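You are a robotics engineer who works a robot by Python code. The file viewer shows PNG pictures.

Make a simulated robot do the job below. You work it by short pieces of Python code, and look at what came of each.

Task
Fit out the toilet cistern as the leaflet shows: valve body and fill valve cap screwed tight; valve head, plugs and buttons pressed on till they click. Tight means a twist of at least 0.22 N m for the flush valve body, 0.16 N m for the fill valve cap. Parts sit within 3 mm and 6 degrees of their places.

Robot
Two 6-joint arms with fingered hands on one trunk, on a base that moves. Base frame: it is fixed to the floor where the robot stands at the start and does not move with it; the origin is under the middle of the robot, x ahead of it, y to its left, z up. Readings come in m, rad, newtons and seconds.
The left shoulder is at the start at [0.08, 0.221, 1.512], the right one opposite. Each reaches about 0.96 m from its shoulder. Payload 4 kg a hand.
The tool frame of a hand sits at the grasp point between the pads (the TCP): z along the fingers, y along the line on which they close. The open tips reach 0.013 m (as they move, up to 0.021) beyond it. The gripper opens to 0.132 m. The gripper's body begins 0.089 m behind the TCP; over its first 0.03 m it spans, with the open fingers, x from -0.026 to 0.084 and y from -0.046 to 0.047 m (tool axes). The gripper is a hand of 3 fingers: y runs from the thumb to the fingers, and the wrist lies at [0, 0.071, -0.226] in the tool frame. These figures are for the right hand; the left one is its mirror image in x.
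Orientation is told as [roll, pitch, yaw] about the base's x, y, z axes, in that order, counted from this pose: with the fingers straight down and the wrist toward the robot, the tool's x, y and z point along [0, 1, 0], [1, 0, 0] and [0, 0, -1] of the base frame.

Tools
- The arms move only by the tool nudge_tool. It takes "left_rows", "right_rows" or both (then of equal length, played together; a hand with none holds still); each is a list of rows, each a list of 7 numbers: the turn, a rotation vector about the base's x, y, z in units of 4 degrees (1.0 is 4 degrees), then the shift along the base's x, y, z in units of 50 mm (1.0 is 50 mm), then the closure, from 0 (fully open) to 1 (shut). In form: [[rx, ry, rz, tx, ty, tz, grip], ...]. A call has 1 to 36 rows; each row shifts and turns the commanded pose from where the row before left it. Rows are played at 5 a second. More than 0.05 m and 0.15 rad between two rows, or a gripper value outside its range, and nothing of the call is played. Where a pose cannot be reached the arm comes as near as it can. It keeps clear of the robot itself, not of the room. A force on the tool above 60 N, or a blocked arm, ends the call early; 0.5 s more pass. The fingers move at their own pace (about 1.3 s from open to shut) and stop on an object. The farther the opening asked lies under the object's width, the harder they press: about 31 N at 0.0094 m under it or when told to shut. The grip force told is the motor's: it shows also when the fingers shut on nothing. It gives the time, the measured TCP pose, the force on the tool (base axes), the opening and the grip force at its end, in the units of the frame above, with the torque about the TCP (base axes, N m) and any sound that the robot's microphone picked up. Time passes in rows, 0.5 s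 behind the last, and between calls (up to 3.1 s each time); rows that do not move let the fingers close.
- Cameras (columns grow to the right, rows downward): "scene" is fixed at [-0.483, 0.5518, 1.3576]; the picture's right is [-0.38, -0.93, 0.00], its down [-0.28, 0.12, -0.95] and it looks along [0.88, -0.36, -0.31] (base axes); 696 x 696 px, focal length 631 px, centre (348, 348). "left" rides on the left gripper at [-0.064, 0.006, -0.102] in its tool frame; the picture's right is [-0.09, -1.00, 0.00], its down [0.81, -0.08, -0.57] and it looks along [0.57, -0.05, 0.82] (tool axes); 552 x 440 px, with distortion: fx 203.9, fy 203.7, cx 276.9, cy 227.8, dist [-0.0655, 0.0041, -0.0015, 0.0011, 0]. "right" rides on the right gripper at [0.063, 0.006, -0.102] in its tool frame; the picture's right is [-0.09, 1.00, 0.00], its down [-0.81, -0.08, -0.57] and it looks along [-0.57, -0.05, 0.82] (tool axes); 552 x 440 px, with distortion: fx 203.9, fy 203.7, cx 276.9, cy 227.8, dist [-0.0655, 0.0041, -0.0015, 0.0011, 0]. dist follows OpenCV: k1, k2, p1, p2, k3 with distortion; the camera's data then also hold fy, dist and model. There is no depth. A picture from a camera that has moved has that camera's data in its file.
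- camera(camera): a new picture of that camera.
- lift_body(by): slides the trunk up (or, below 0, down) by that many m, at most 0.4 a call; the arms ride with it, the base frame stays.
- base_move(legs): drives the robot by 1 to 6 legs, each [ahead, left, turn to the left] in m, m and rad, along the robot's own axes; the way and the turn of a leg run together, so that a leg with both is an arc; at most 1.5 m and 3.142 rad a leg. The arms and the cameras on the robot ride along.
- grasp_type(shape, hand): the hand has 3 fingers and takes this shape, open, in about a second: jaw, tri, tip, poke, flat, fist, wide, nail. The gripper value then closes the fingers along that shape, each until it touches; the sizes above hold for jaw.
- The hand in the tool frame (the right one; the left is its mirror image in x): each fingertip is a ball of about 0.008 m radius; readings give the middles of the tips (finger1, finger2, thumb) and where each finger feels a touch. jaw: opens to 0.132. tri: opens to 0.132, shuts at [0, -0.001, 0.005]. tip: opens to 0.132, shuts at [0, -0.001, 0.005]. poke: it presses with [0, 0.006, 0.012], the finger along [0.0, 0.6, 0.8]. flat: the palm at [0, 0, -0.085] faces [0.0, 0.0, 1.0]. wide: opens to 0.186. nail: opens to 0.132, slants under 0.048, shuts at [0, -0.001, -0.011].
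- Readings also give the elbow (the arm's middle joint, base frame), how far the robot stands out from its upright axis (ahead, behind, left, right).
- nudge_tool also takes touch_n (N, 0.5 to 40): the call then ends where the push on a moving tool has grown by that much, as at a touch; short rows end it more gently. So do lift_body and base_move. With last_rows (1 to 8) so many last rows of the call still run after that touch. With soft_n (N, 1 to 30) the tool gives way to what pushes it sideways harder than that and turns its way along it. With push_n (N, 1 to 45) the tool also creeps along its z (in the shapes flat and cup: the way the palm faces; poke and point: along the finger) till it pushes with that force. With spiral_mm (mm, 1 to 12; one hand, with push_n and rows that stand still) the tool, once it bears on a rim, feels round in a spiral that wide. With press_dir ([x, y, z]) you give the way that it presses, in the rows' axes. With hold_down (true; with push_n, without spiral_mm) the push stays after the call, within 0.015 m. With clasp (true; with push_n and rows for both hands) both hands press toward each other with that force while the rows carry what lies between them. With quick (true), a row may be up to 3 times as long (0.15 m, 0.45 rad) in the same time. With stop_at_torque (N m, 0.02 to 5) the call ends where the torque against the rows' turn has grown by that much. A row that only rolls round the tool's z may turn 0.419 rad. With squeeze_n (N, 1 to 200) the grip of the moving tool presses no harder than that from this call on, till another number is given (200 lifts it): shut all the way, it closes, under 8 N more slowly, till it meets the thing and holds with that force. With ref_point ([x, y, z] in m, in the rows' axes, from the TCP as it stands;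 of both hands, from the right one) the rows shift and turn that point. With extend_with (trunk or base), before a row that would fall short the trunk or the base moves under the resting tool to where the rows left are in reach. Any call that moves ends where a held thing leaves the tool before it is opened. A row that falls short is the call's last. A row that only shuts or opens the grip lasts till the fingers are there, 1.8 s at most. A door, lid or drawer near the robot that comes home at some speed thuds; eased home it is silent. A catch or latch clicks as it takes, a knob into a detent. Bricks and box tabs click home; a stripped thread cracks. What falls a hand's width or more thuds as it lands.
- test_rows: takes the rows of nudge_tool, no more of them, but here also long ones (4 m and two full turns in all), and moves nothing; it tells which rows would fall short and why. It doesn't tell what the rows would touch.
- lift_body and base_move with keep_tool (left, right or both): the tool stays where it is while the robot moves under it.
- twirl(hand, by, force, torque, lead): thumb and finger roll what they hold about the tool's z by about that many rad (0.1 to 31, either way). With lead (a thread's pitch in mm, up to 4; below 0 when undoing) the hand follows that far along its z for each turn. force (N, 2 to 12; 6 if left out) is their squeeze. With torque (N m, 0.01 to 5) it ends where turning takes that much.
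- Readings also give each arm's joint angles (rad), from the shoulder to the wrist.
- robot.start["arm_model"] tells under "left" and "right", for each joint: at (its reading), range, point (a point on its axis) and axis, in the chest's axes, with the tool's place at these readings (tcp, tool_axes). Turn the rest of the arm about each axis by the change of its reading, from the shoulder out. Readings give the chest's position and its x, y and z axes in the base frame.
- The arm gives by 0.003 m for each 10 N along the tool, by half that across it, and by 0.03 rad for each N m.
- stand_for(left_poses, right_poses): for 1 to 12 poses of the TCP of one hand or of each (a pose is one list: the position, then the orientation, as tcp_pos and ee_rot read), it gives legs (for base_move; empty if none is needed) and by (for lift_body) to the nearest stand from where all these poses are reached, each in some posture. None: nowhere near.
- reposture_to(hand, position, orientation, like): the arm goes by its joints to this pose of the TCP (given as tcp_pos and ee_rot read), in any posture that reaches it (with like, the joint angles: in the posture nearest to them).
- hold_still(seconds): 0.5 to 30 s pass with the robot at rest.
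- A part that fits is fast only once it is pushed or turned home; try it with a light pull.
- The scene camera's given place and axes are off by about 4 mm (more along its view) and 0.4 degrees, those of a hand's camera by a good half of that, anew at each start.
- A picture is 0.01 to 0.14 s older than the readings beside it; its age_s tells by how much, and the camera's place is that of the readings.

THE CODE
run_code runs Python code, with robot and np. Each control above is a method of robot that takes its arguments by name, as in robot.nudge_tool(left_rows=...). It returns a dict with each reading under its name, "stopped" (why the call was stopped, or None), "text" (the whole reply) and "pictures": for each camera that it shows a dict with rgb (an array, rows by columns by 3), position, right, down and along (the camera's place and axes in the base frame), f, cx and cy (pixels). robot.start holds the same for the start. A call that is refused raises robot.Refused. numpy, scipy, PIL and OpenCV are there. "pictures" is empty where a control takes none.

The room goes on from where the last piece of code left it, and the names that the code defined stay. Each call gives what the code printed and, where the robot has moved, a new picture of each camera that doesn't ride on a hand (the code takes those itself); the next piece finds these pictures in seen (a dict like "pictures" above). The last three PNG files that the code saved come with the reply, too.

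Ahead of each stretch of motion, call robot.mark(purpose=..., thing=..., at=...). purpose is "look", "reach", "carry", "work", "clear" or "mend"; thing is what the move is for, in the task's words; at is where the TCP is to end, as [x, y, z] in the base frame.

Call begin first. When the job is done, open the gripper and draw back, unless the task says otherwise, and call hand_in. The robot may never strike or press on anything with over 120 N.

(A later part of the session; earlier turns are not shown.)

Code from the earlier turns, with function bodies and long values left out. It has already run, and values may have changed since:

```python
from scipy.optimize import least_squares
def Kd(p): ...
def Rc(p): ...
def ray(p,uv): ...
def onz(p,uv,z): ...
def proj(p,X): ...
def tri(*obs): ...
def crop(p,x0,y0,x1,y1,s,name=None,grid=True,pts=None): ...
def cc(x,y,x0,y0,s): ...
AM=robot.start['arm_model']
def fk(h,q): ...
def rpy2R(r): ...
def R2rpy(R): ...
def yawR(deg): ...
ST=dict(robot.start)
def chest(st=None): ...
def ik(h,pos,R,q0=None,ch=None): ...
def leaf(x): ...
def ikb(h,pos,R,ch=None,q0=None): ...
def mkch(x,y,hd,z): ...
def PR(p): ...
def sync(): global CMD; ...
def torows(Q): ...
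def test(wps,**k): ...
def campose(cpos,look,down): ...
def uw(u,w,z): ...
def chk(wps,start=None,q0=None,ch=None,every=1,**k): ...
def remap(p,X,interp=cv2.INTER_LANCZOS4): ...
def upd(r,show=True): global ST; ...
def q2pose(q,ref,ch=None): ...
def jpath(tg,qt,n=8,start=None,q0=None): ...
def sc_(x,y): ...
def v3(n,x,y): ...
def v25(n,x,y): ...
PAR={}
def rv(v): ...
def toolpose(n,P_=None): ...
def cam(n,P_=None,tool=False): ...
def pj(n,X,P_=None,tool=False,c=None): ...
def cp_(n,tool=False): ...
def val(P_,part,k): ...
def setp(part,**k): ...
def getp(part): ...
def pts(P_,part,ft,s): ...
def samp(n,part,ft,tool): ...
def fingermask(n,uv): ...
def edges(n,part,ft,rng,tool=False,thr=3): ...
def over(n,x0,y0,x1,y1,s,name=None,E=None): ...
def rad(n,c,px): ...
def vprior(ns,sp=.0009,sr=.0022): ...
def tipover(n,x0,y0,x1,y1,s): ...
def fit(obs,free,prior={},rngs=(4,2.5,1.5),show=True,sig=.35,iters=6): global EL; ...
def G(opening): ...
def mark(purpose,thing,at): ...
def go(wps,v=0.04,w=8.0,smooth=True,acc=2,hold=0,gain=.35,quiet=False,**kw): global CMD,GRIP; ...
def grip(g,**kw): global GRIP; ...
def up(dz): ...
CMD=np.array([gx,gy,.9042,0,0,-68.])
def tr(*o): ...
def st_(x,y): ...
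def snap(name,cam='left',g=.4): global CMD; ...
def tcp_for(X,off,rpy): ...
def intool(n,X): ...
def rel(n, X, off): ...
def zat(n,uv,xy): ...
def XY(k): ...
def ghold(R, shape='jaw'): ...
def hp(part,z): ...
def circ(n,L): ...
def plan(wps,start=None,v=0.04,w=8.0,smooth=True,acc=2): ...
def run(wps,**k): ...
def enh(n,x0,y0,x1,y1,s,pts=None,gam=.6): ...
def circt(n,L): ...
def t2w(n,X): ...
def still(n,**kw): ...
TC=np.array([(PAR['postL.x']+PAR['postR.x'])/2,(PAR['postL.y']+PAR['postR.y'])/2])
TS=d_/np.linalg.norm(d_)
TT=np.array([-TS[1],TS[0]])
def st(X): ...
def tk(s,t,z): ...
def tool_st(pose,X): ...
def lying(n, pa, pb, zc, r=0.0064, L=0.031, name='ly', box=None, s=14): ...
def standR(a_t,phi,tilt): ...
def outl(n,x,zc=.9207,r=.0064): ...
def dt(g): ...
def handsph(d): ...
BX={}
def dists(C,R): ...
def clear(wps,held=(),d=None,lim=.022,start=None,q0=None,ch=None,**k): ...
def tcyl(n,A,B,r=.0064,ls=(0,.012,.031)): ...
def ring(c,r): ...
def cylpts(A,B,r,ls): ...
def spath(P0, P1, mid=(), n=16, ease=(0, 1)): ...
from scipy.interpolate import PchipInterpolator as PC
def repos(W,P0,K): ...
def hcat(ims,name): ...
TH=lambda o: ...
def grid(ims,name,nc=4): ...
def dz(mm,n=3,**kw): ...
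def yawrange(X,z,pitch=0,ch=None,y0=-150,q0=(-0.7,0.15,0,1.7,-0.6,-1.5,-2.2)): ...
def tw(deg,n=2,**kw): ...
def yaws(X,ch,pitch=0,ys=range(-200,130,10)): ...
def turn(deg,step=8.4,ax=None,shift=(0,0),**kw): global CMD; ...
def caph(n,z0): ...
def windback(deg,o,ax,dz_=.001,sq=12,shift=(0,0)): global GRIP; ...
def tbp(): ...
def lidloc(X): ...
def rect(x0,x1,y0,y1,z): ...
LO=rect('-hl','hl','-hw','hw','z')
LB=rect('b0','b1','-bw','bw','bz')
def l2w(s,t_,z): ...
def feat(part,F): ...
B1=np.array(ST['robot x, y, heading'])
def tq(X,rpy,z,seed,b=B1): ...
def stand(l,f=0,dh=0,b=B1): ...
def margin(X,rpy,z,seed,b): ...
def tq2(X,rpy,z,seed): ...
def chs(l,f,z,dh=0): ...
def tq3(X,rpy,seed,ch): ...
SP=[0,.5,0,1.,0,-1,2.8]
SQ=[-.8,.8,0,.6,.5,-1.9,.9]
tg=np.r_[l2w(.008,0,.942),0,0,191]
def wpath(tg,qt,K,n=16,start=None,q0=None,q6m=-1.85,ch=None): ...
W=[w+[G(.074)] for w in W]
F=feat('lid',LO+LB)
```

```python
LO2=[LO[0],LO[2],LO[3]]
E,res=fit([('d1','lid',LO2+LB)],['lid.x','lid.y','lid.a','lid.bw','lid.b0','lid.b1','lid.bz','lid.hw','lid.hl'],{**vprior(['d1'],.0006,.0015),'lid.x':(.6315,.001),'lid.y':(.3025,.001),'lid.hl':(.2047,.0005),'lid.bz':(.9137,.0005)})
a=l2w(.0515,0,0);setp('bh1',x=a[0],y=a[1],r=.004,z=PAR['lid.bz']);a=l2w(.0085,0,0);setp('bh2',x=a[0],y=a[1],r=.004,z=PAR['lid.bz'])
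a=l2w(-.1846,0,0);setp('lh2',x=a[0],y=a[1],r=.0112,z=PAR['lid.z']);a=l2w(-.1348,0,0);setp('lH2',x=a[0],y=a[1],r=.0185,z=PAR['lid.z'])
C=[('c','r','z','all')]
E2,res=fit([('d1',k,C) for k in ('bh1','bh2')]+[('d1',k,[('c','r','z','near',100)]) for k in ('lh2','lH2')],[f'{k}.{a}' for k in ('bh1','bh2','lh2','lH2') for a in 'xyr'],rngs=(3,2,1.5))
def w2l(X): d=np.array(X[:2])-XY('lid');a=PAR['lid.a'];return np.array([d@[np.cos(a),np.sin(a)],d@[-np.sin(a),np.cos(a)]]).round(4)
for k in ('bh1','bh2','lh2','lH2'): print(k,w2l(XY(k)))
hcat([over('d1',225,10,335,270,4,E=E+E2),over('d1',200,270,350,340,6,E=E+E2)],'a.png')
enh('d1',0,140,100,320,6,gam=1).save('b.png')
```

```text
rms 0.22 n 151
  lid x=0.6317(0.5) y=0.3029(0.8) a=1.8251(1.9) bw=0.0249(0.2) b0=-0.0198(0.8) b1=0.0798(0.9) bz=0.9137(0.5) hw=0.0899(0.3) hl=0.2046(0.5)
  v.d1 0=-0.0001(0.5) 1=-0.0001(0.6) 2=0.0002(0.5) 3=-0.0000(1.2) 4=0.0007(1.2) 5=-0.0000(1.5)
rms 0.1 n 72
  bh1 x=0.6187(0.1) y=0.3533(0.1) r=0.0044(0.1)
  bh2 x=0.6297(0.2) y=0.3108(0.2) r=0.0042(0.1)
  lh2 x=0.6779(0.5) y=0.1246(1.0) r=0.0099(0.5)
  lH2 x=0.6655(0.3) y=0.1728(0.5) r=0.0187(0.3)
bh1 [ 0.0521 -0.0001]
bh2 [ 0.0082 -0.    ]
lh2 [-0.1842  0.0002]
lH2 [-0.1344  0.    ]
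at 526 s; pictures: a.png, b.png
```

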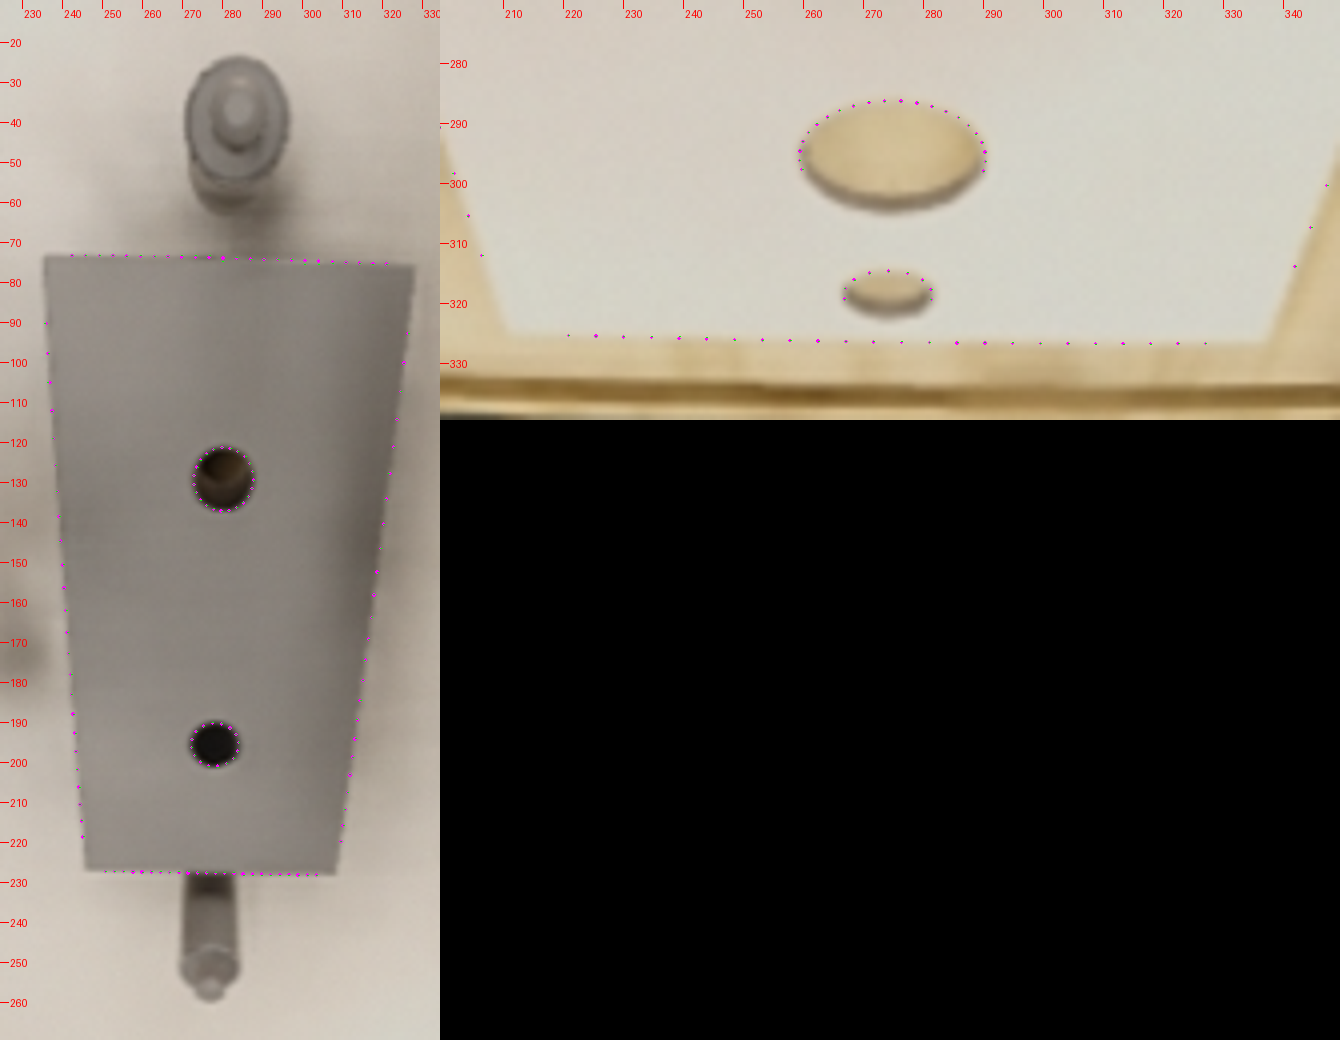

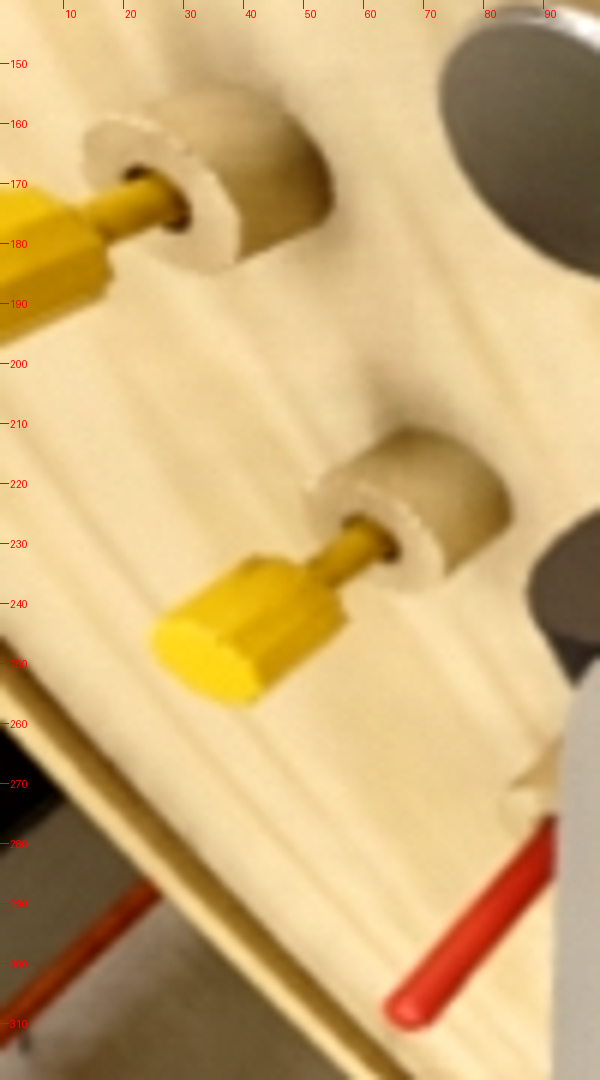

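```python
X=l2w(.008,0,.9108)
xy=rel('d1',X,[0,0,0]);print(xy)
mark('reach','lid',X)
run([xy+[.9108,0,0,194.95]],v=.015,w=2)
p=snap('d2')
E,res=fit([('d2','lid',LO2+LB)]+[('d2',k,C) for k in ('bh1','bh2')],[],vprior(['d2'],.0015,.004))
t,R=toolpose('d2');print(t,np.degrees(R2rpy(R)),w2l(t))
over('d2',0,0,552,440,2,'a.png')
```

```text
[np.float64(0.629611987025421), np.float64(0.3105430818866666)]
t 528.2 pos [0.6309 0.3103 0.9127] rpy [   0.      0.34 -165.47] F [-0.1, -0.5, 0.6] M [-0.01, 0.0, 0.01] open 0.0732 gf 0.1 | stopped: None | left joints allow a turn about the tool's z of: [0.698, 0.0]
   err mm [ 1.3 -0.2  1.9] deg [ 0.09 -0.33 -0.42] q [0.103, 0.545, 0.0, 0.703, 0.141, -0.55, 2.936] chest z 1.5841
  snap d2 cam-derived - cmd [-0.5  0.5  1. ] [ 0.13 -0.31 -0.45]
rms 0.28 n 197
  v.d2 0=0.0004(0.1) 1=0.0003(0.1) 2=0.0003(0.1) 3=-0.0003(0.9) 4=0.0023(1.2) 5=0.0013(1.1)
[0.6297 0.3111 0.9117] [  -0.0406    0.2099 -165.407 ] [ 0.0085 -0.0001]
at 528 s; pictures: scene, a.png
```

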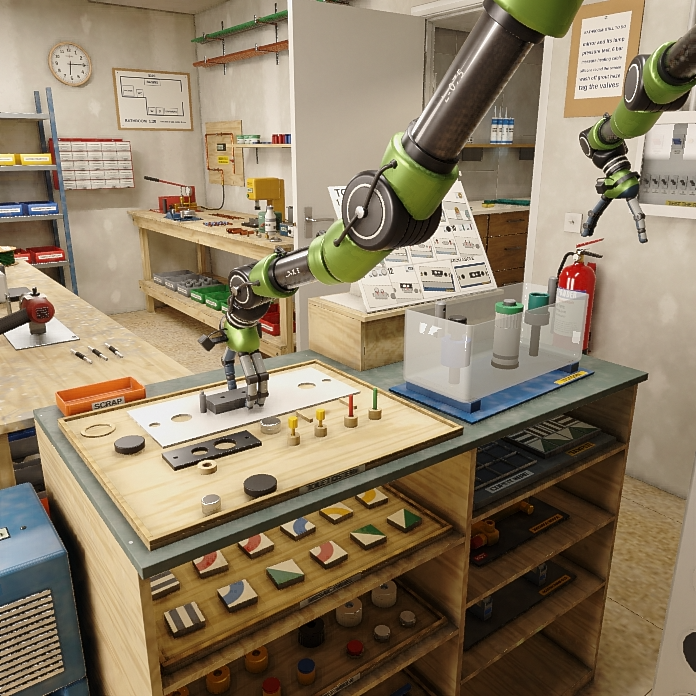

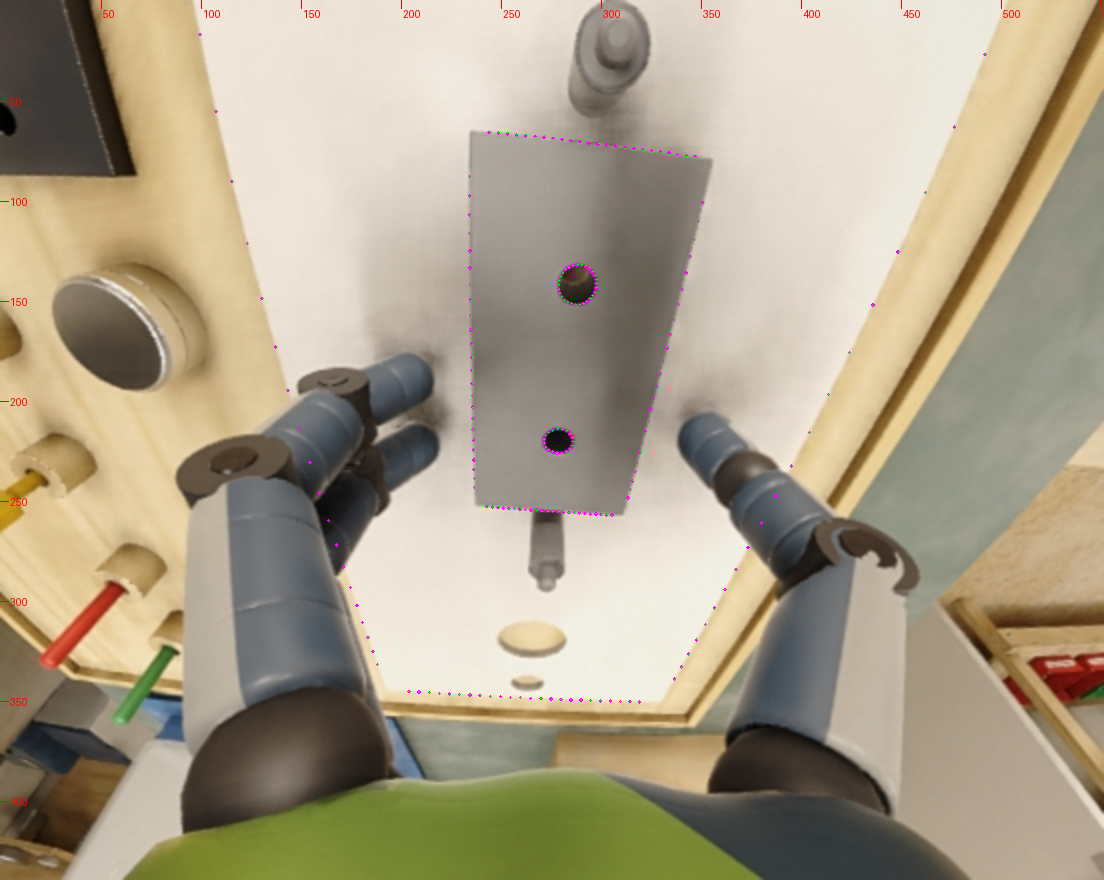

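```python
grip(1,squeeze_n=28)
mark('carry','lid',tk(.008,0,1.082))
go([up(.014),list(CMD[:2]+[-.002,-.001])+[CMD[2]+.055,0,0,190]],v=.015,w=2,hold=2)
print(ST.get('left_mean force'),ST['left_fingertips'])
p=snap('d3');snap('d3s',cam='scene')
enh('d3',0,0,552,440,2,gam=.9).save('a.png')
```

```text
t 530.0 pos [0.6302 0.3107 0.913 ] rpy [   0.06   -0.06 -165.41] F [0.7, 0.2, -0.3] M [0.01, 0.1, 0.01] open 0.0453 gf 28.1 | stopped: None | left joints allow a turn about the tool's z of: [0.698, 0.0]
   touch [[-0.0117, 0.0249, 0.0044], [0.0111, 0.0251, 0.0052], [-0.0004, -0.0248, 0.0032]]
   tips [[-0.0119, 0.0311, 0.0056], [0.0121, 0.0302, 0.0047], [-0.0005, -0.0295, 0.0035]]
t 531.7 pos [0.6271 0.3092 0.9681] rpy [  -0.52    0.06 -170.11] F [0.8, -0.3, -3.1] M [0.03, 0.0, -0.01] open 0.0454 gf 27.7 | stopped: None | left joints allow a turn about the tool's z of: [1.222, 0.0]
   touch [[-0.0119, 0.0253, 0.0049], [0.0115, 0.0252, 0.005], [0.0, -0.0246, 0.003]]
   err mm [-0.3 -0.6  1.9] deg [ 0.52  0.03 -0.11] q [0.112, 0.457, 0.0, 1.014, 0.178, -0.785, 2.855] chest z 1.5853
[-0.2, 0.13, -3.16] [[-0.0119, 0.0311, 0.0056], [0.0121, 0.0302, 0.0047], [-0.0005, -0.0295, 0.0035]]
  snap d3 cam-derived - cmd [-0.3  0.1  0.1] [ 0.41 -0.05 -0.13]
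at 532 s; pictures: scene, a.png
```

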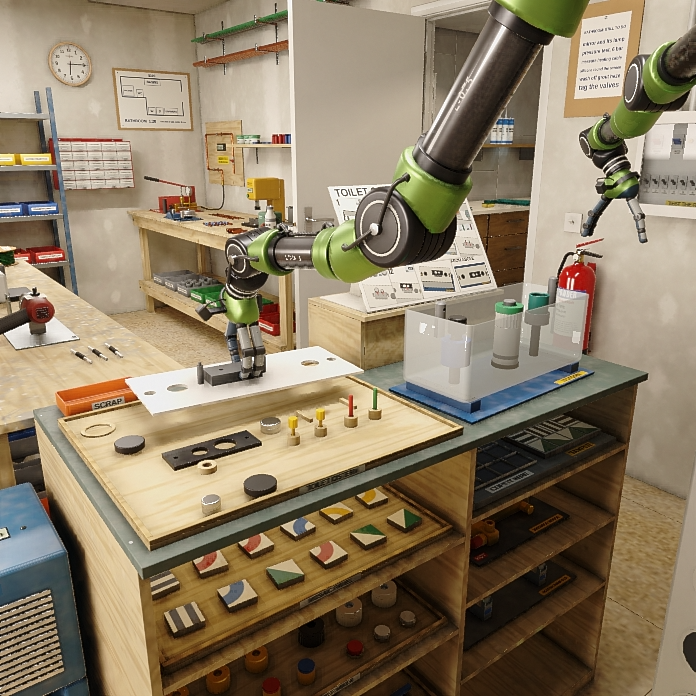

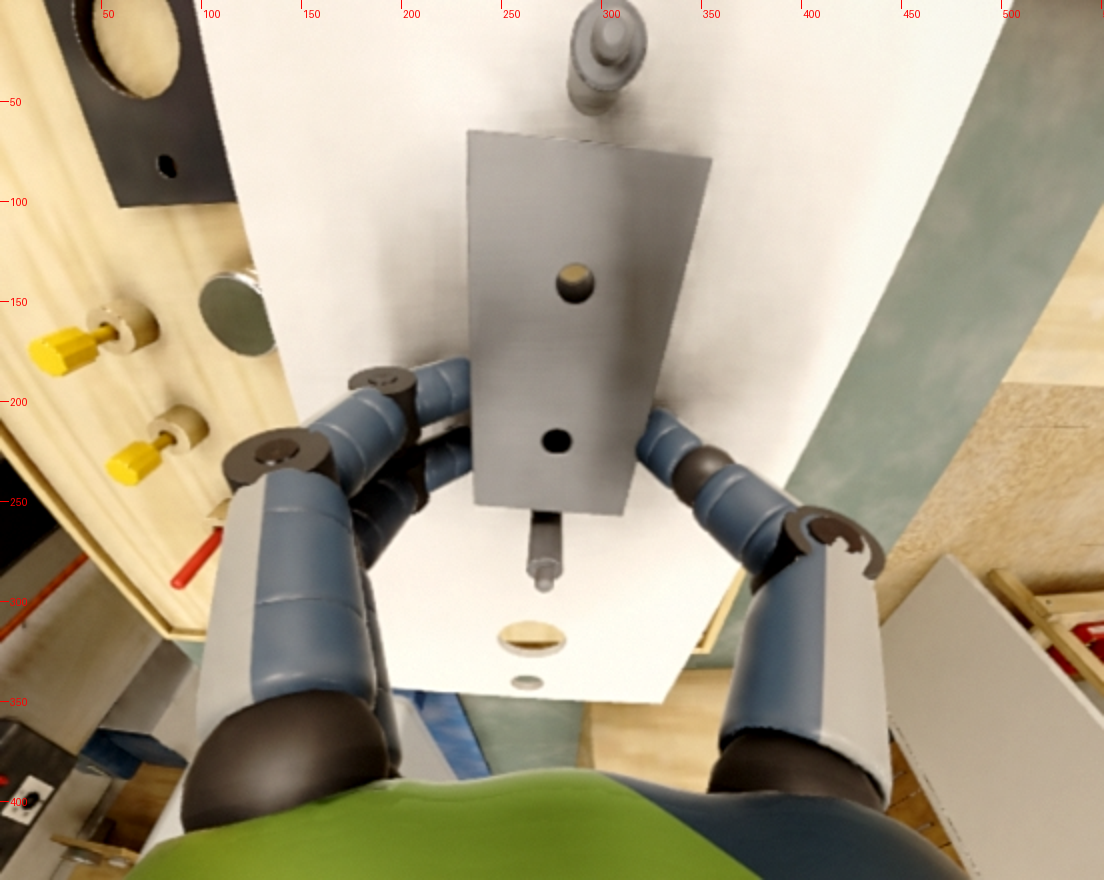

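```python
L_=getp('lid')
setp('hl',x=.0085,y=0,a=np.pi,hl=L_['hl'],hw=L_['hw'],z=.0176,b0=L_['b0'],b1=L_['b1'],bw=L_['bw'],bz=-.002,tx=0,ty=0,zp=.005)
E,res=fit([('d3','hl',LO2+LB,True)],['hl.x','hl.y','hl.a','hl.tx','hl.ty'],{'hl.z':(.0176,.0007),'hl.bz':(-.002,.0007)})
def hlp(s,t_,z='z'): return pts(PAR,'hl',('s',(s,t_,z),(s,t_,z)),np.array([0.]))[0]
print([hlp(s,0).round(4) for s in (-.1846,0,.1846)],[hlp(0,t_).round(4) for t_ in (-.09,.09)])
over('d3',0,0,552,440,2,'a.png')
HELD=[(hlp(s,t_)+[0,0,.002],.003) for s in np.linspace(-.2046,.2046,21) for t_ in np.linspace(-.09,.09,10)]
BX.pop('block',None)
for l in (.02,.025,.03,.035,.04):
    print(l,'seat',tq3(tk(.0085,0,1.0816),[0,0,17.93],SQ,chs(l,0,1.585)),'hover',tq3(tk(.0085,0,1.114),[0,0,17.93],SQ,chs(l,0,1.585)),tq3(tk(.0085,0,1.124),[0,0,30],SQ,chs(l,0,1.585)))
```

```text
rms 0.27 n 125
  hl x=0.0083(0.1) y=0.0005(0.1) a=3.1413(1.5) tx=0.0115(1.5) ty=-0.0026(0.9) z=0.0171(0.1) bz=-0.0023(0.1)
[array([0.1929, 0.0003, 0.0176]), array([0.0083, 0.0004, 0.0171]), array([-0.1763,  0.0004,  0.0166])] [array([0.0083, 0.0904, 0.0181]), array([ 0.0083, -0.0896,  0.016 ])]
0.02 seat [0.21, -1.78, 0.79, 0.001] hover [0.56, -1.97, 0.91, 0.0] [0.74, -1.95, 1.15, 0.0]
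0.025 seat [0.21, -1.77, 0.79, 0.003] hover [0.5, -1.95, 0.9, 0.0] [0.71, -1.94, 1.14, 0.0]
0.03 seat [0.21, -1.76, 0.8, 0.005] hover [0.43, -1.91, 0.88, 0.0] [0.67, -1.92, 1.14, 0.0]
0.035 seat [0.21, -1.75, 0.8, 0.007] hover [0.31, -1.86, 0.86, 0.0] [0.63, -1.9, 1.13, 0.0]
0.04 seat [0.21, -1.74, 0.8, 0.009] hover [0.21, -1.81, 0.83, 0.002] [0.58, -1.88, 1.12, 0.0]
at 532 s; pictures: a.png
```

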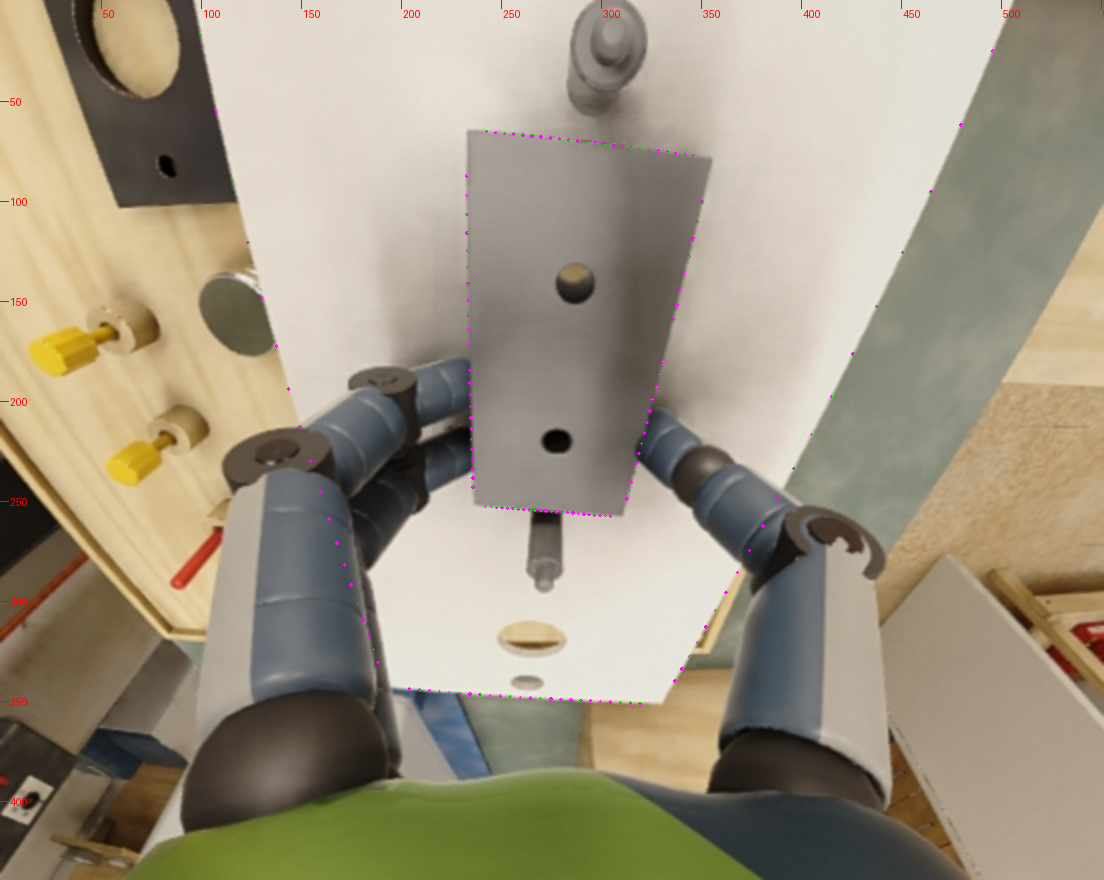

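```python
def spl(K,n=24):
    K=np.array(K,float);d=np.r_[0,np.cumsum([max(np.linalg.norm(a[:3]-b[:3])/.04,np.abs(a[3:6]-b[3:6]).max()/8,1e-3) for a,b in zip(K[:-1],K[1:])])]
    return [list(w) for w in PC(d,K)(np.linspace(0,d[-1],n+1)[1:])]
# hand attitude that makes the lid level and square to the tank
Rl=rv([PAR['hl.tx'],PAR['hl.ty'],0])@rv([0,0,PAR['hl.a']-np.pi])
Rt=rpy2R(np.radians([0,0,17.93]))@Rl.T;rp=np.degrees(R2rpy(Rt));print(rp)
HOV=tcp_for(tk(0,0,1.096),hlp(0,0),list(rp));print(HOV)
h=B1[2];sh=.025*np.array([-np.sin(h),np.cos(h),0,0,0,0]);S0=CMD+sh
K=[S0,[.585,.27,1.075,0,0,178],[.55,.12,1.14,0,0,135],[.55,-.09,1.14,0,0,78],[.564,-.215,1.125,rp[0],rp[1],33],HOV]
W=spl(K)
clear(W,held=HELD,d=.031,lim=.08,start=S0,ch=chs(.025,0,1.585),w=6)
```

```text
[ 0.1515 -0.661  17.9099]
[np.float64(0.5651399201196845), np.float64(-0.226057462591595), np.float64(1.1130517389460393), np.float64(0.1514867136588323), np.float64(-0.661009065672543), np.float64(17.90991500821433)]
  clear: {'postR': (7, 1.0), 'postL': (7, 1.0), 'leaflet': (15, 0.46), 'wL': (24, 0.18), 'wB': (25, 0.2), 'wR': (31, 1.0), 'wF': (31, 1.0), 'tube': (33, 1.0), 'basket': (39, 1.0), 'plug1': (40, 0.0), 'cap': (42, 1.0), 'btnL': (43, 0.0), 'head': (45, 1.0), 'piston': (50, 1.0), 'tray': (53, 0.0), 'body': (58, 1.0), 'table': (63, 0.0), 'pipe': (63, 1.0), 'grod': (71, 0.07), 'red': (77, 0.07), 'cup': (77, 1.0)} ik err 0.0 q4min 0.53 q6 -1.96 q7 0.91 2.85 rows 33
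at 532 s; pictures: none, as the robot has not moved
```

```python
mark('carry','lid',HOV)
r=upd(robot.base_move(legs=[[0,.025,0]]));
print(ST['robot x, y, heading'],ST['chest position'],ST['left_joint angles'],ST.get('left_touch'))
c=CMD.copy();sync();CMD[3:5]=0;print(c,CMD)
cp0,cR0=chest()
K=[CMD.copy(),[.575,.28,1.085,0,0,178],[.525,.12,1.14,0,0,135],[.53,-.1,1.14,0,0,78],[.562,-.217,1.125,rp[0],rp[1],33],HOV]
W=spl(K)
clear(W,held=HELD,d=.031,lim=.06,w=6)
rows=torows(plan(W,w=6));print(len(rows));print(robot.test_rows(left_rows=rows)['text'])
```

```text
t 533.5 pos [0.6204 0.3347 0.9672] rpy [  -0.52    0.06 -170.11] F [-0.1, -0.6, -3.6] M [0.02, 0.01, 0.03] open 0.0454 gf 28.2 | stopped: None | 
   touch [[-0.0111, 0.0248, 0.0048], [0.0124, 0.0244, 0.005], [0.0002, -0.0257, 0.0034]]
[0.0254, -0.1098, 0.266] [0.0339, -0.1102, 1.5858] [0.112, 0.457, 0.0, 1.018, 0.178, -0.787, 2.857] [[-0.0111, 0.0248, 0.0048], [0.0124, 0.0244, 0.005], [0.0002, -0.0257, 0.0034]]
[  0.6274   0.3098   0.9662   0.       0.     190.    ] [  0.6204   0.3347   0.9672   0.       0.     189.8888]
  clear: {'postR': (7, 1.0), 'postL': (7, 1.0), 'wR': (31, 1.0), 'wL': (31, 1.0), 'wF': (31, 1.0), 'wB': (31, 1.0), 'tube': (33, 1.0), 'leaflet': (39, 0.46), 'basket': (39, 1.0), 'plug1': (41, 0.0), 'cap': (42, 1.0), 'btnL': (43, 0.0), 'head': (45, 1.0), 'piston': (50, 1.0), 'tray': (54, 0.0), 'body': (58, 1.0)} ik err 0.0 q4min 0.53 q6 -1.96 q7 0.91 2.85 rows 33
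33
every row is in reach
left fingertips at the last pose, as now bent (base frame): [[0.597, -0.229, 1.108], [0.59, -0.206, 1.108], [0.537, -0.236, 1.11]]
at 533 s; pictures: scene
```

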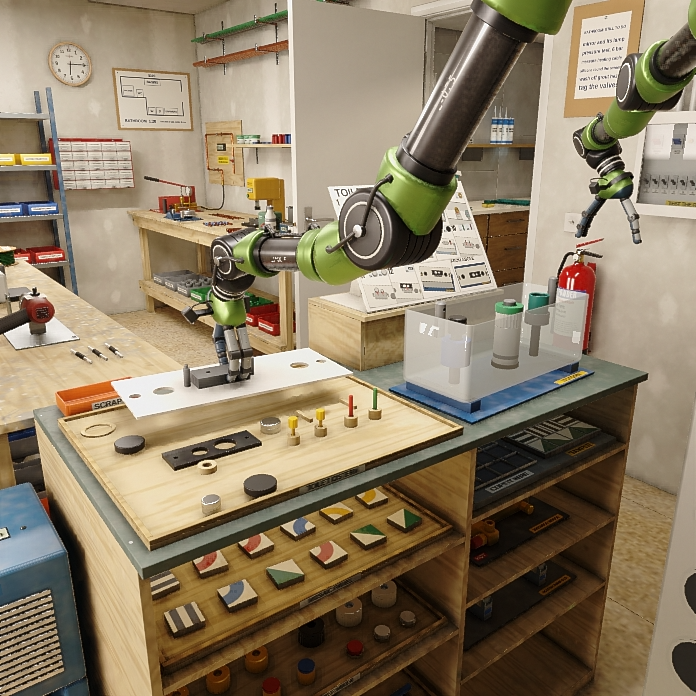

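```python
Q=plan(W,w=6);q=np.array(ST['left_joint angles']);cp,cR=chest();mn=9
Hc=np.array([h_[0] for h_ in HELD])
for p_ in Q:
    q,e=ik('left',p_[:3],PR(p_),q);el=cp+cR@fk('left',q)[2];Cw=p_[:3]+Hc@PR(p_).T
    mn=min(mn,np.linalg.norm(Cw-el,axis=1).min())
print('elbow centre to lid',round(mn,3))
assert mn>.12
W[-1][2]+=.002;W[-2][2]+=.001
go(W,w=6,hold=2)
p=snap('d4');snap('d4s',cam='scene')
PL=np.vstack([ring([*XY(k),1.084],.007) for k in ('postL','postR')])
enh('d4',0,0,552,440,2,pts=pj('d4',PL),gam=1).save('a.png')
enh('d4s',380,240,620,400,6,gam=1.2).save('b.png')
```

```text
elbow centre to lid 0.173
t 541.3 pos [ 0.5642 -0.2266  1.114 ] rpy [-0.23  0.   18.11] F [-0.3, -0.3, -2.8] M [-0.03, 0.01, 0.01] open 0.0452 gf 28.2 | stopped: None | left joints allow a turn about the tool's z of: [0.175, -2.094]
   touch [[-0.012, 0.0252, 0.0054], [0.012, 0.026, 0.0048], [0.0004, -0.0252, 0.0027]]
   err mm [-0.9 -0.5 -1.1] deg [-0.57  0.51  0.19] q [-0.777, 0.93, 0.0, 0.609, 0.545, -1.988, 0.935] chest z 1.5849
  snap d4 cam-derived - cmd [-0.2 -0.2 -0.5] [-0.43  0.43  0.1 ]
at 541 s; pictures: scene, a.png, b.png
```

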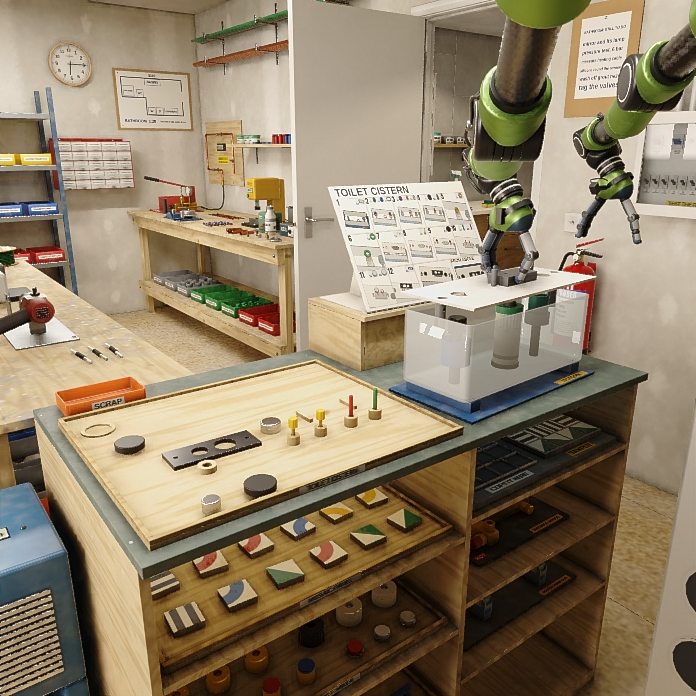

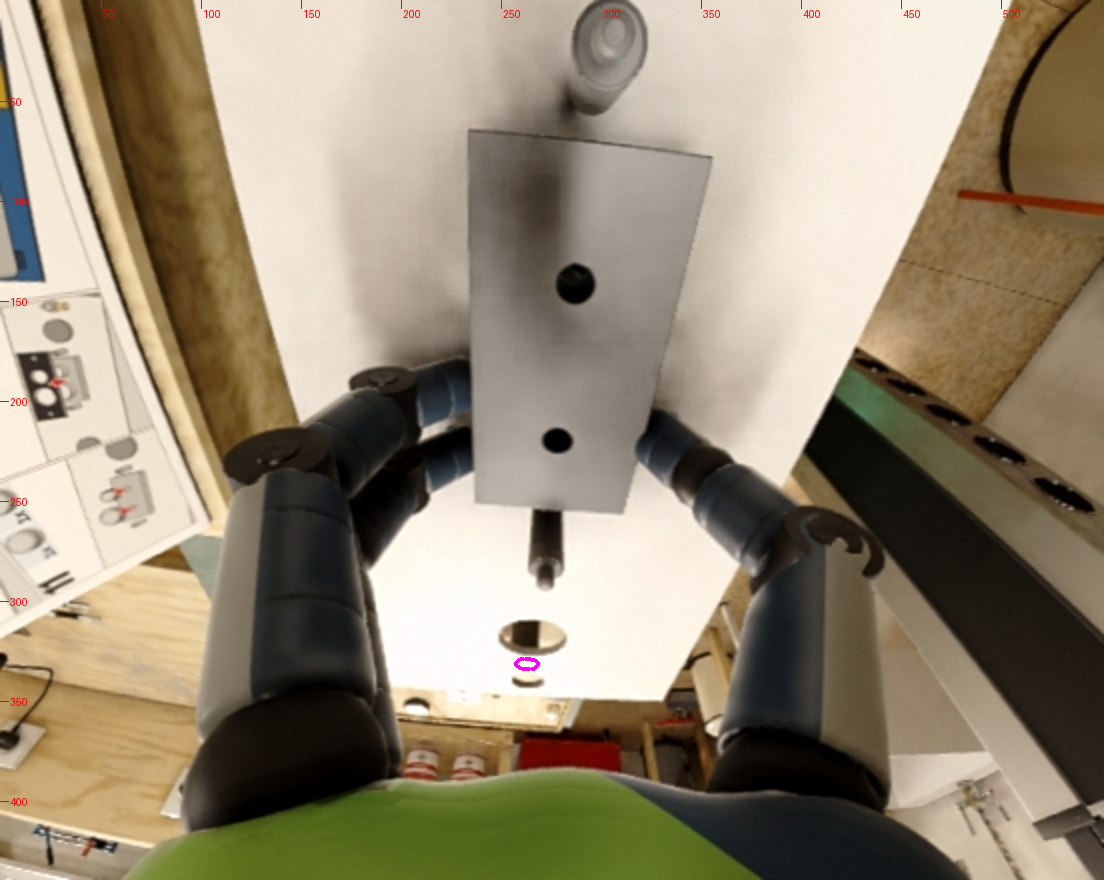

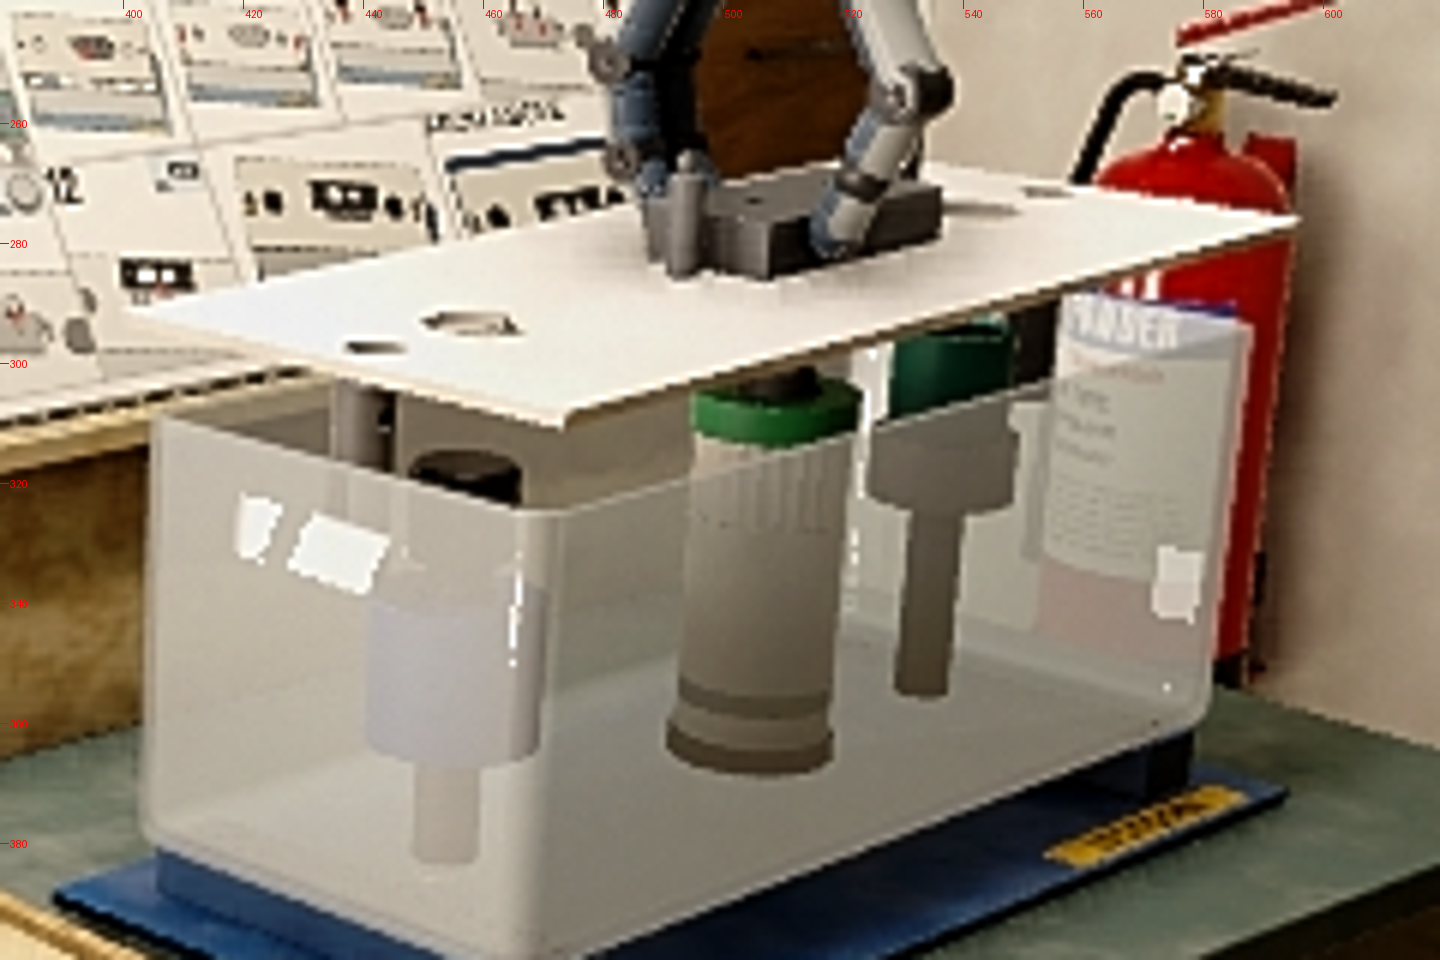

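```python
E,res=fit([('d4','hl',LO2+LB,True)],['hl.x','hl.y','hl.a','hl.tx','hl.ty'],{'hl.z':(.0171,.0005),'hl.bz':(-.0023,.0005)})
t,R=toolpose('d4')
def w2t(X): d=np.array(X[:2])-TC;return np.array([d@TS,d@TT,X[2]]).round(4)
for s in (-.1846,.1846): print(s,w2t(t+R@hlp(s,0)))
for t_ in (-.09,.09): print('t',t_,w2t(t+R@hlp(0,t_)))
print('posts',w2t([*XY('postL'),0]),w2t([*XY('postR'),0]),getp('postL'))
PL=np.vstack([np.array([*(np.array(XY('postL'))+sg*.01*TT),z]) for sg in (-1,1) for z in np.linspace(1.03,1.08,14)])
HL=np.vstack([t+R@hlp(-.1846+.0105*np.cos(a),.0105*np.sin(a)) for a in np.linspace(0,6.28,14)])
OUT=np.array([t+R@x for x in feat('hl',LO)])
PS=np.vstack([np.array([*(np.array(XY('postL'))+sg*.01*np.array([.516,.857])),z]) for sg in (-1,1) for z in np.linspace(1.05,1.08,6)])
hcat([enh('d4',240,300,295,355,12,pts=pj('d4',PL),gam=1),enh('d4s',420,285,475,330,14,pts=pj('d4s',np.vstack([HL,PS,OUT])),gam=1.3)],'a.png')
```

```text
rms 0.4 n 122
  hl x=0.0084(0.1) y=0.0001(0.1) a=3.1397(1.6) tx=0.0063(1.6) ty=-0.0060(1.0) z=0.0175(0.1) bz=-0.0017(0.2)
-0.1846 [-0.1844 -0.0014  1.0955]
0.1846 [0.1848 0.0001 1.0988]
t -0.09 [-0.0002  0.0893  1.0967]
t 0.09 [ 0.0005 -0.0907  1.0977]
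posts [-0.1846  0.      0.    ] [ 0.1846 -0.      0.    ] {'x': 0.5063, 'y': -0.0423, 'z': 1.0838, 'r': 0.01, 'z0': 1.062, 'rt': 0.0071}
at 541 s; pictures: a.png
```

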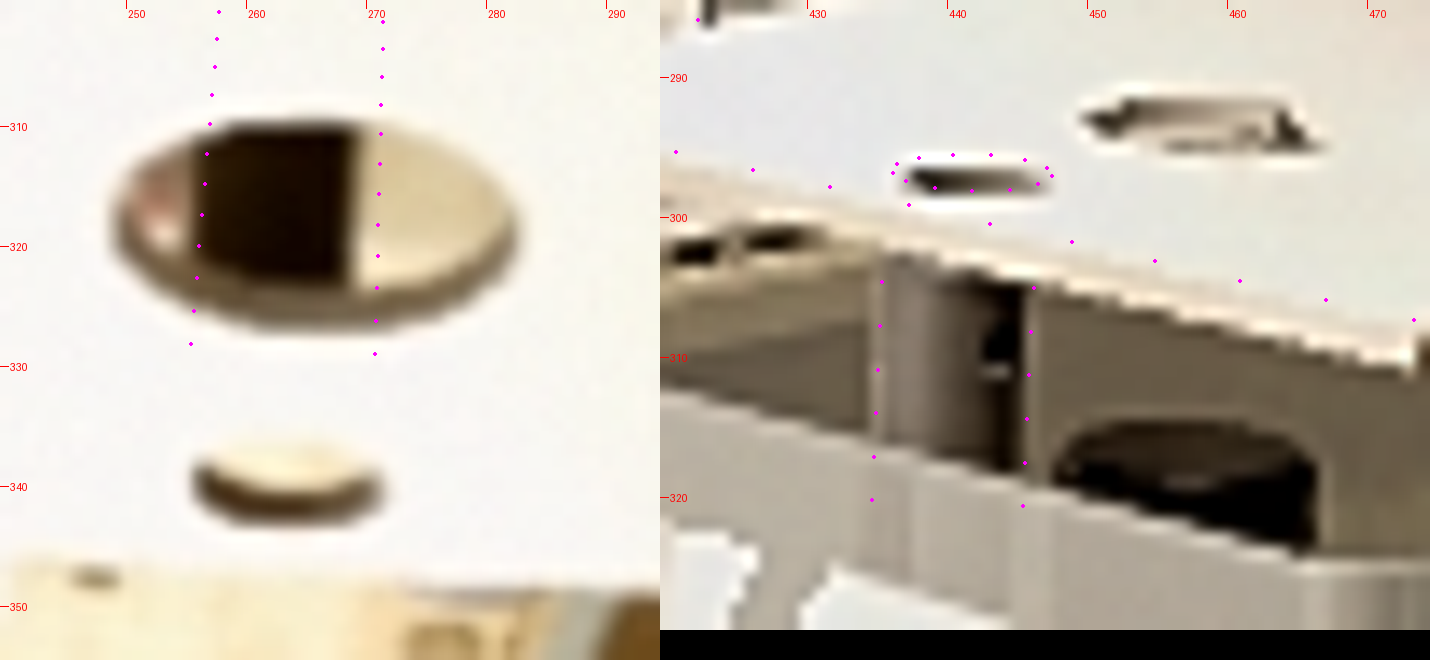

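```python
c=t+R@hlp(0,0);ex=R@(hlp(.1,0)-hlp(0,0));nz=-R@rv([PAR['hl.tx'],PAR['hl.ty'],0])[:,2]
setp('lw',x=c[0],y=c[1],a=np.arctan2(ex[1],ex[0]),hl=L_['hl'],hw=L_['hw'],z=c[2],z2=c[2]-.004,b0=L_['b0'],b1=L_['b1'],bw=L_['bw'],bz=c[2]+.0195,tx=-nz[1],ty=nz[0],zp=c[2])
print(getp('lw'),np.degrees(PAR['lw.a'])+90)
setp('pl2',x=PAR['postL.x'],y=PAR['postL.y'],r=.0095,z0=1.050,z1=1.066)
FR=[('s',('-hl','-hw','z2'),('hl','-hw','z2')),('s',('-hl','hw','z2'),('-hl','-hw','z2')),('s',('hl','-hw','z'),('hl','hw','z')),('s',('hl','hw','z'),('-hl','hw','z'))]
enh('d4s',390,255,610,330,7,pts=pj('d4s',feat('lw',FR+LB)),gam=1.3).save('a.png')
```

```text
{'x': 0.5625, 'y': -0.2183, 'a': -1.2537, 'hl': 0.2046, 'hw': 0.0899, 'z': 1.0972, 'z2': 1.0932, 'b0': -0.0198, 'b1': 0.0798, 'bw': 0.0249, 'bz': 1.1167, 'tx': -0.0102, 'ty': 0.0022, 'zp': 1.0972} 18.166580313754096
at 541 s; pictures: a.png
```

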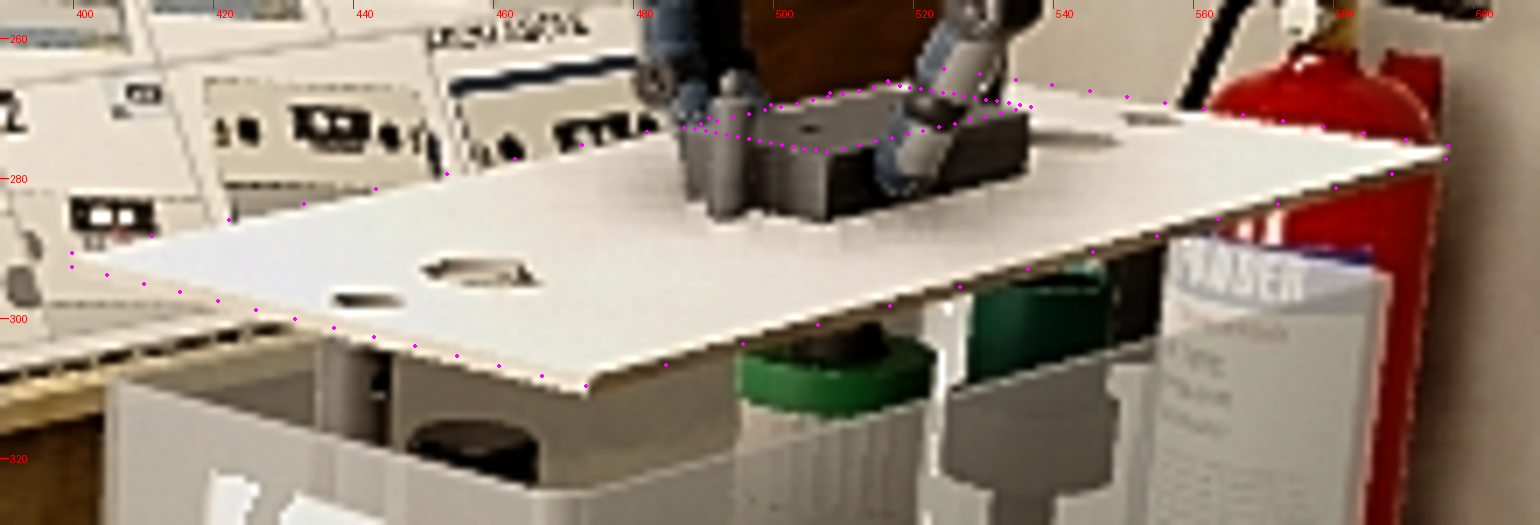

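```python
sv=getp('lw')
setp('pr2',x=PAR['postR.x'],y=PAR['postR.y'],r=.01,z0=1.063,z1=1.081)
setp('pl2',x=PAR['postL.x'],y=PAR['postL.y'],r=.01,z0=1.063,z1=1.081)
for k in ('pl2','pr2'):
    x0,y0=XY(k)
    E,res=fit([(n,k,[('l','r','z0','z1')]) for n in ('d1s','d3s')],[k+'.r'],{k+'.x':(x0,.002),k+'.y':(y0,.002)},rngs=(2,1.5))
    print(k,w2t([*XY(k),0]))
BL=[('s',('b0','-bw','z'),('b0','-bw','bz')),('s',('b1','-bw','z'),('b1','-bw','bz'))]
E,res=fit([('d4s','lw',FR+BL)],[],{'lw.x':(sv['x'],.002),'lw.y':(sv['y'],.002),'lw.a':(sv['a'],.006),'lw.z':(sv['z'],.001),'lw.z2':(sv['z2'],.001),'lw.tx':(sv['tx'],.003),'lw.ty':(sv['ty'],.003)},rngs=(2,1.5))
for s in (-.1846,.1846): print(s,w2t(pts(PAR,'lw',('s',(s,0,'z'),(s,0,'z')),np.array([0.]))[0]))
hcat([over('d4s',390,255,610,330,6),enh('d1s',540,275,570,305,14,pts=pj('d1s',ring([*XY('postR'),1.075],.01)),gam=1)],'a.png')
```

```text
rms 0.11 n 48
  pl2 r=0.0101(0.2) x=0.5068(1.7) y=-0.0413(1.0)
pl2 [-0.1853  0.0008  0.    ]
rms 0.2 n 48
  pr2 r=0.0106(0.2) x=0.6197(1.5) y=-0.3939(1.3)
pr2 [ 0.1849 -0.0003  0.    ]
rms 0.2 n 127
  lw x=0.5630(1.4) y=-0.2193(1.1) a=-1.2516(3.5) z=1.0962(0.4) z2=1.0948(0.5) tx=-0.0091(1.3) ty=0.0036(2.5)
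-0.1846 [-0.1833 -0.0017  1.0948]
0.1846 [0.1858 0.0007 1.0975]
at 541 s; pictures: a.png
```

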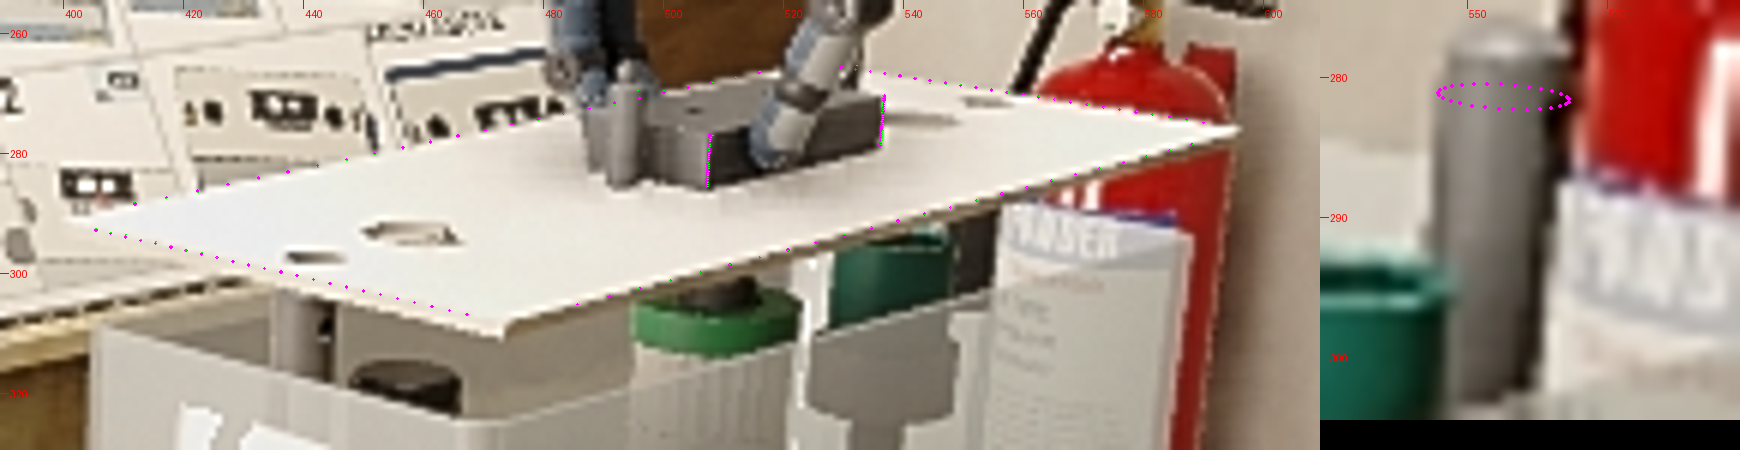

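```python
tgt=CMD.copy();tgt[:2]+=.0014*TT-.0005*TS;tgt[2]-=.0055;tgt[3]+=.45;tgt[5]-=.5
go([list(tgt)],v=.004,w=.5,acc=0,hold=2)
p=snap('d5');snap('d5s',cam='scene')
E,res=fit([('d5','hl',LO2+LB,True)],['hl.x','hl.y','hl.a','hl.tx','hl.ty'],{'hl.z':(.0171,.0005),'hl.bz':(-.0023,.0005)})
t,R=toolpose('d5')
for s in (-.1846,.1846): print(s,w2t(t+R@hlp(s,0)))
HL=np.vstack([t+R@hlp(s+.0105*np.cos(a),.0105*np.sin(a)) for a in np.linspace(0,6.28,14) for s in (-.1846,.1846)])
hcat([enh('d5',240,300,295,355,12,pts=pj('d5',PL),gam=1),enh('d5s',420,285,475,330,14,pts=pj('d5s',np.vstack([HL,PS])),gam=1.3)],'a.png')
```

```text
t 542.4 pos [ 0.5672 -0.226   1.1093] rpy [ 0.29 -0.34 17.59] F [-0.3, 1.0, -3.7] M [-0.04, 0.01, 0.03] open 0.0452 gf 28.2 | stopped: None | left joints allow a turn about the tool's z of: [0.175, -2.094]
   touch [[-0.0118, 0.0248, 0.0054], [0.012, 0.0246, 0.0057], [0.0001, -0.0246, 0.0032]]
   err mm [ 1.  -0.8 -0.1] deg [-0.4   0.21  0.18] q [-0.778, 0.956, 0.0, 0.541, 0.524, -1.958, 0.908] chest z 1.5849
  snap d5 cam-derived - cmd [ 0.8 -0.3 -0.2] [-0.43  0.21  0.09]
rms 0.36 n 120
  hl x=0.0084(0.1) y=0.0001(0.1) a=3.1397(1.6) tx=0.0062(1.6) ty=-0.0074(1.0) z=0.0176(0.1) bz=-0.0016(0.2)
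-0.1846 [-0.1846  0.0025  1.0911]
0.1846 [0.1846 0.0008 1.0921]
at 542 s; pictures: scene, a.png
```

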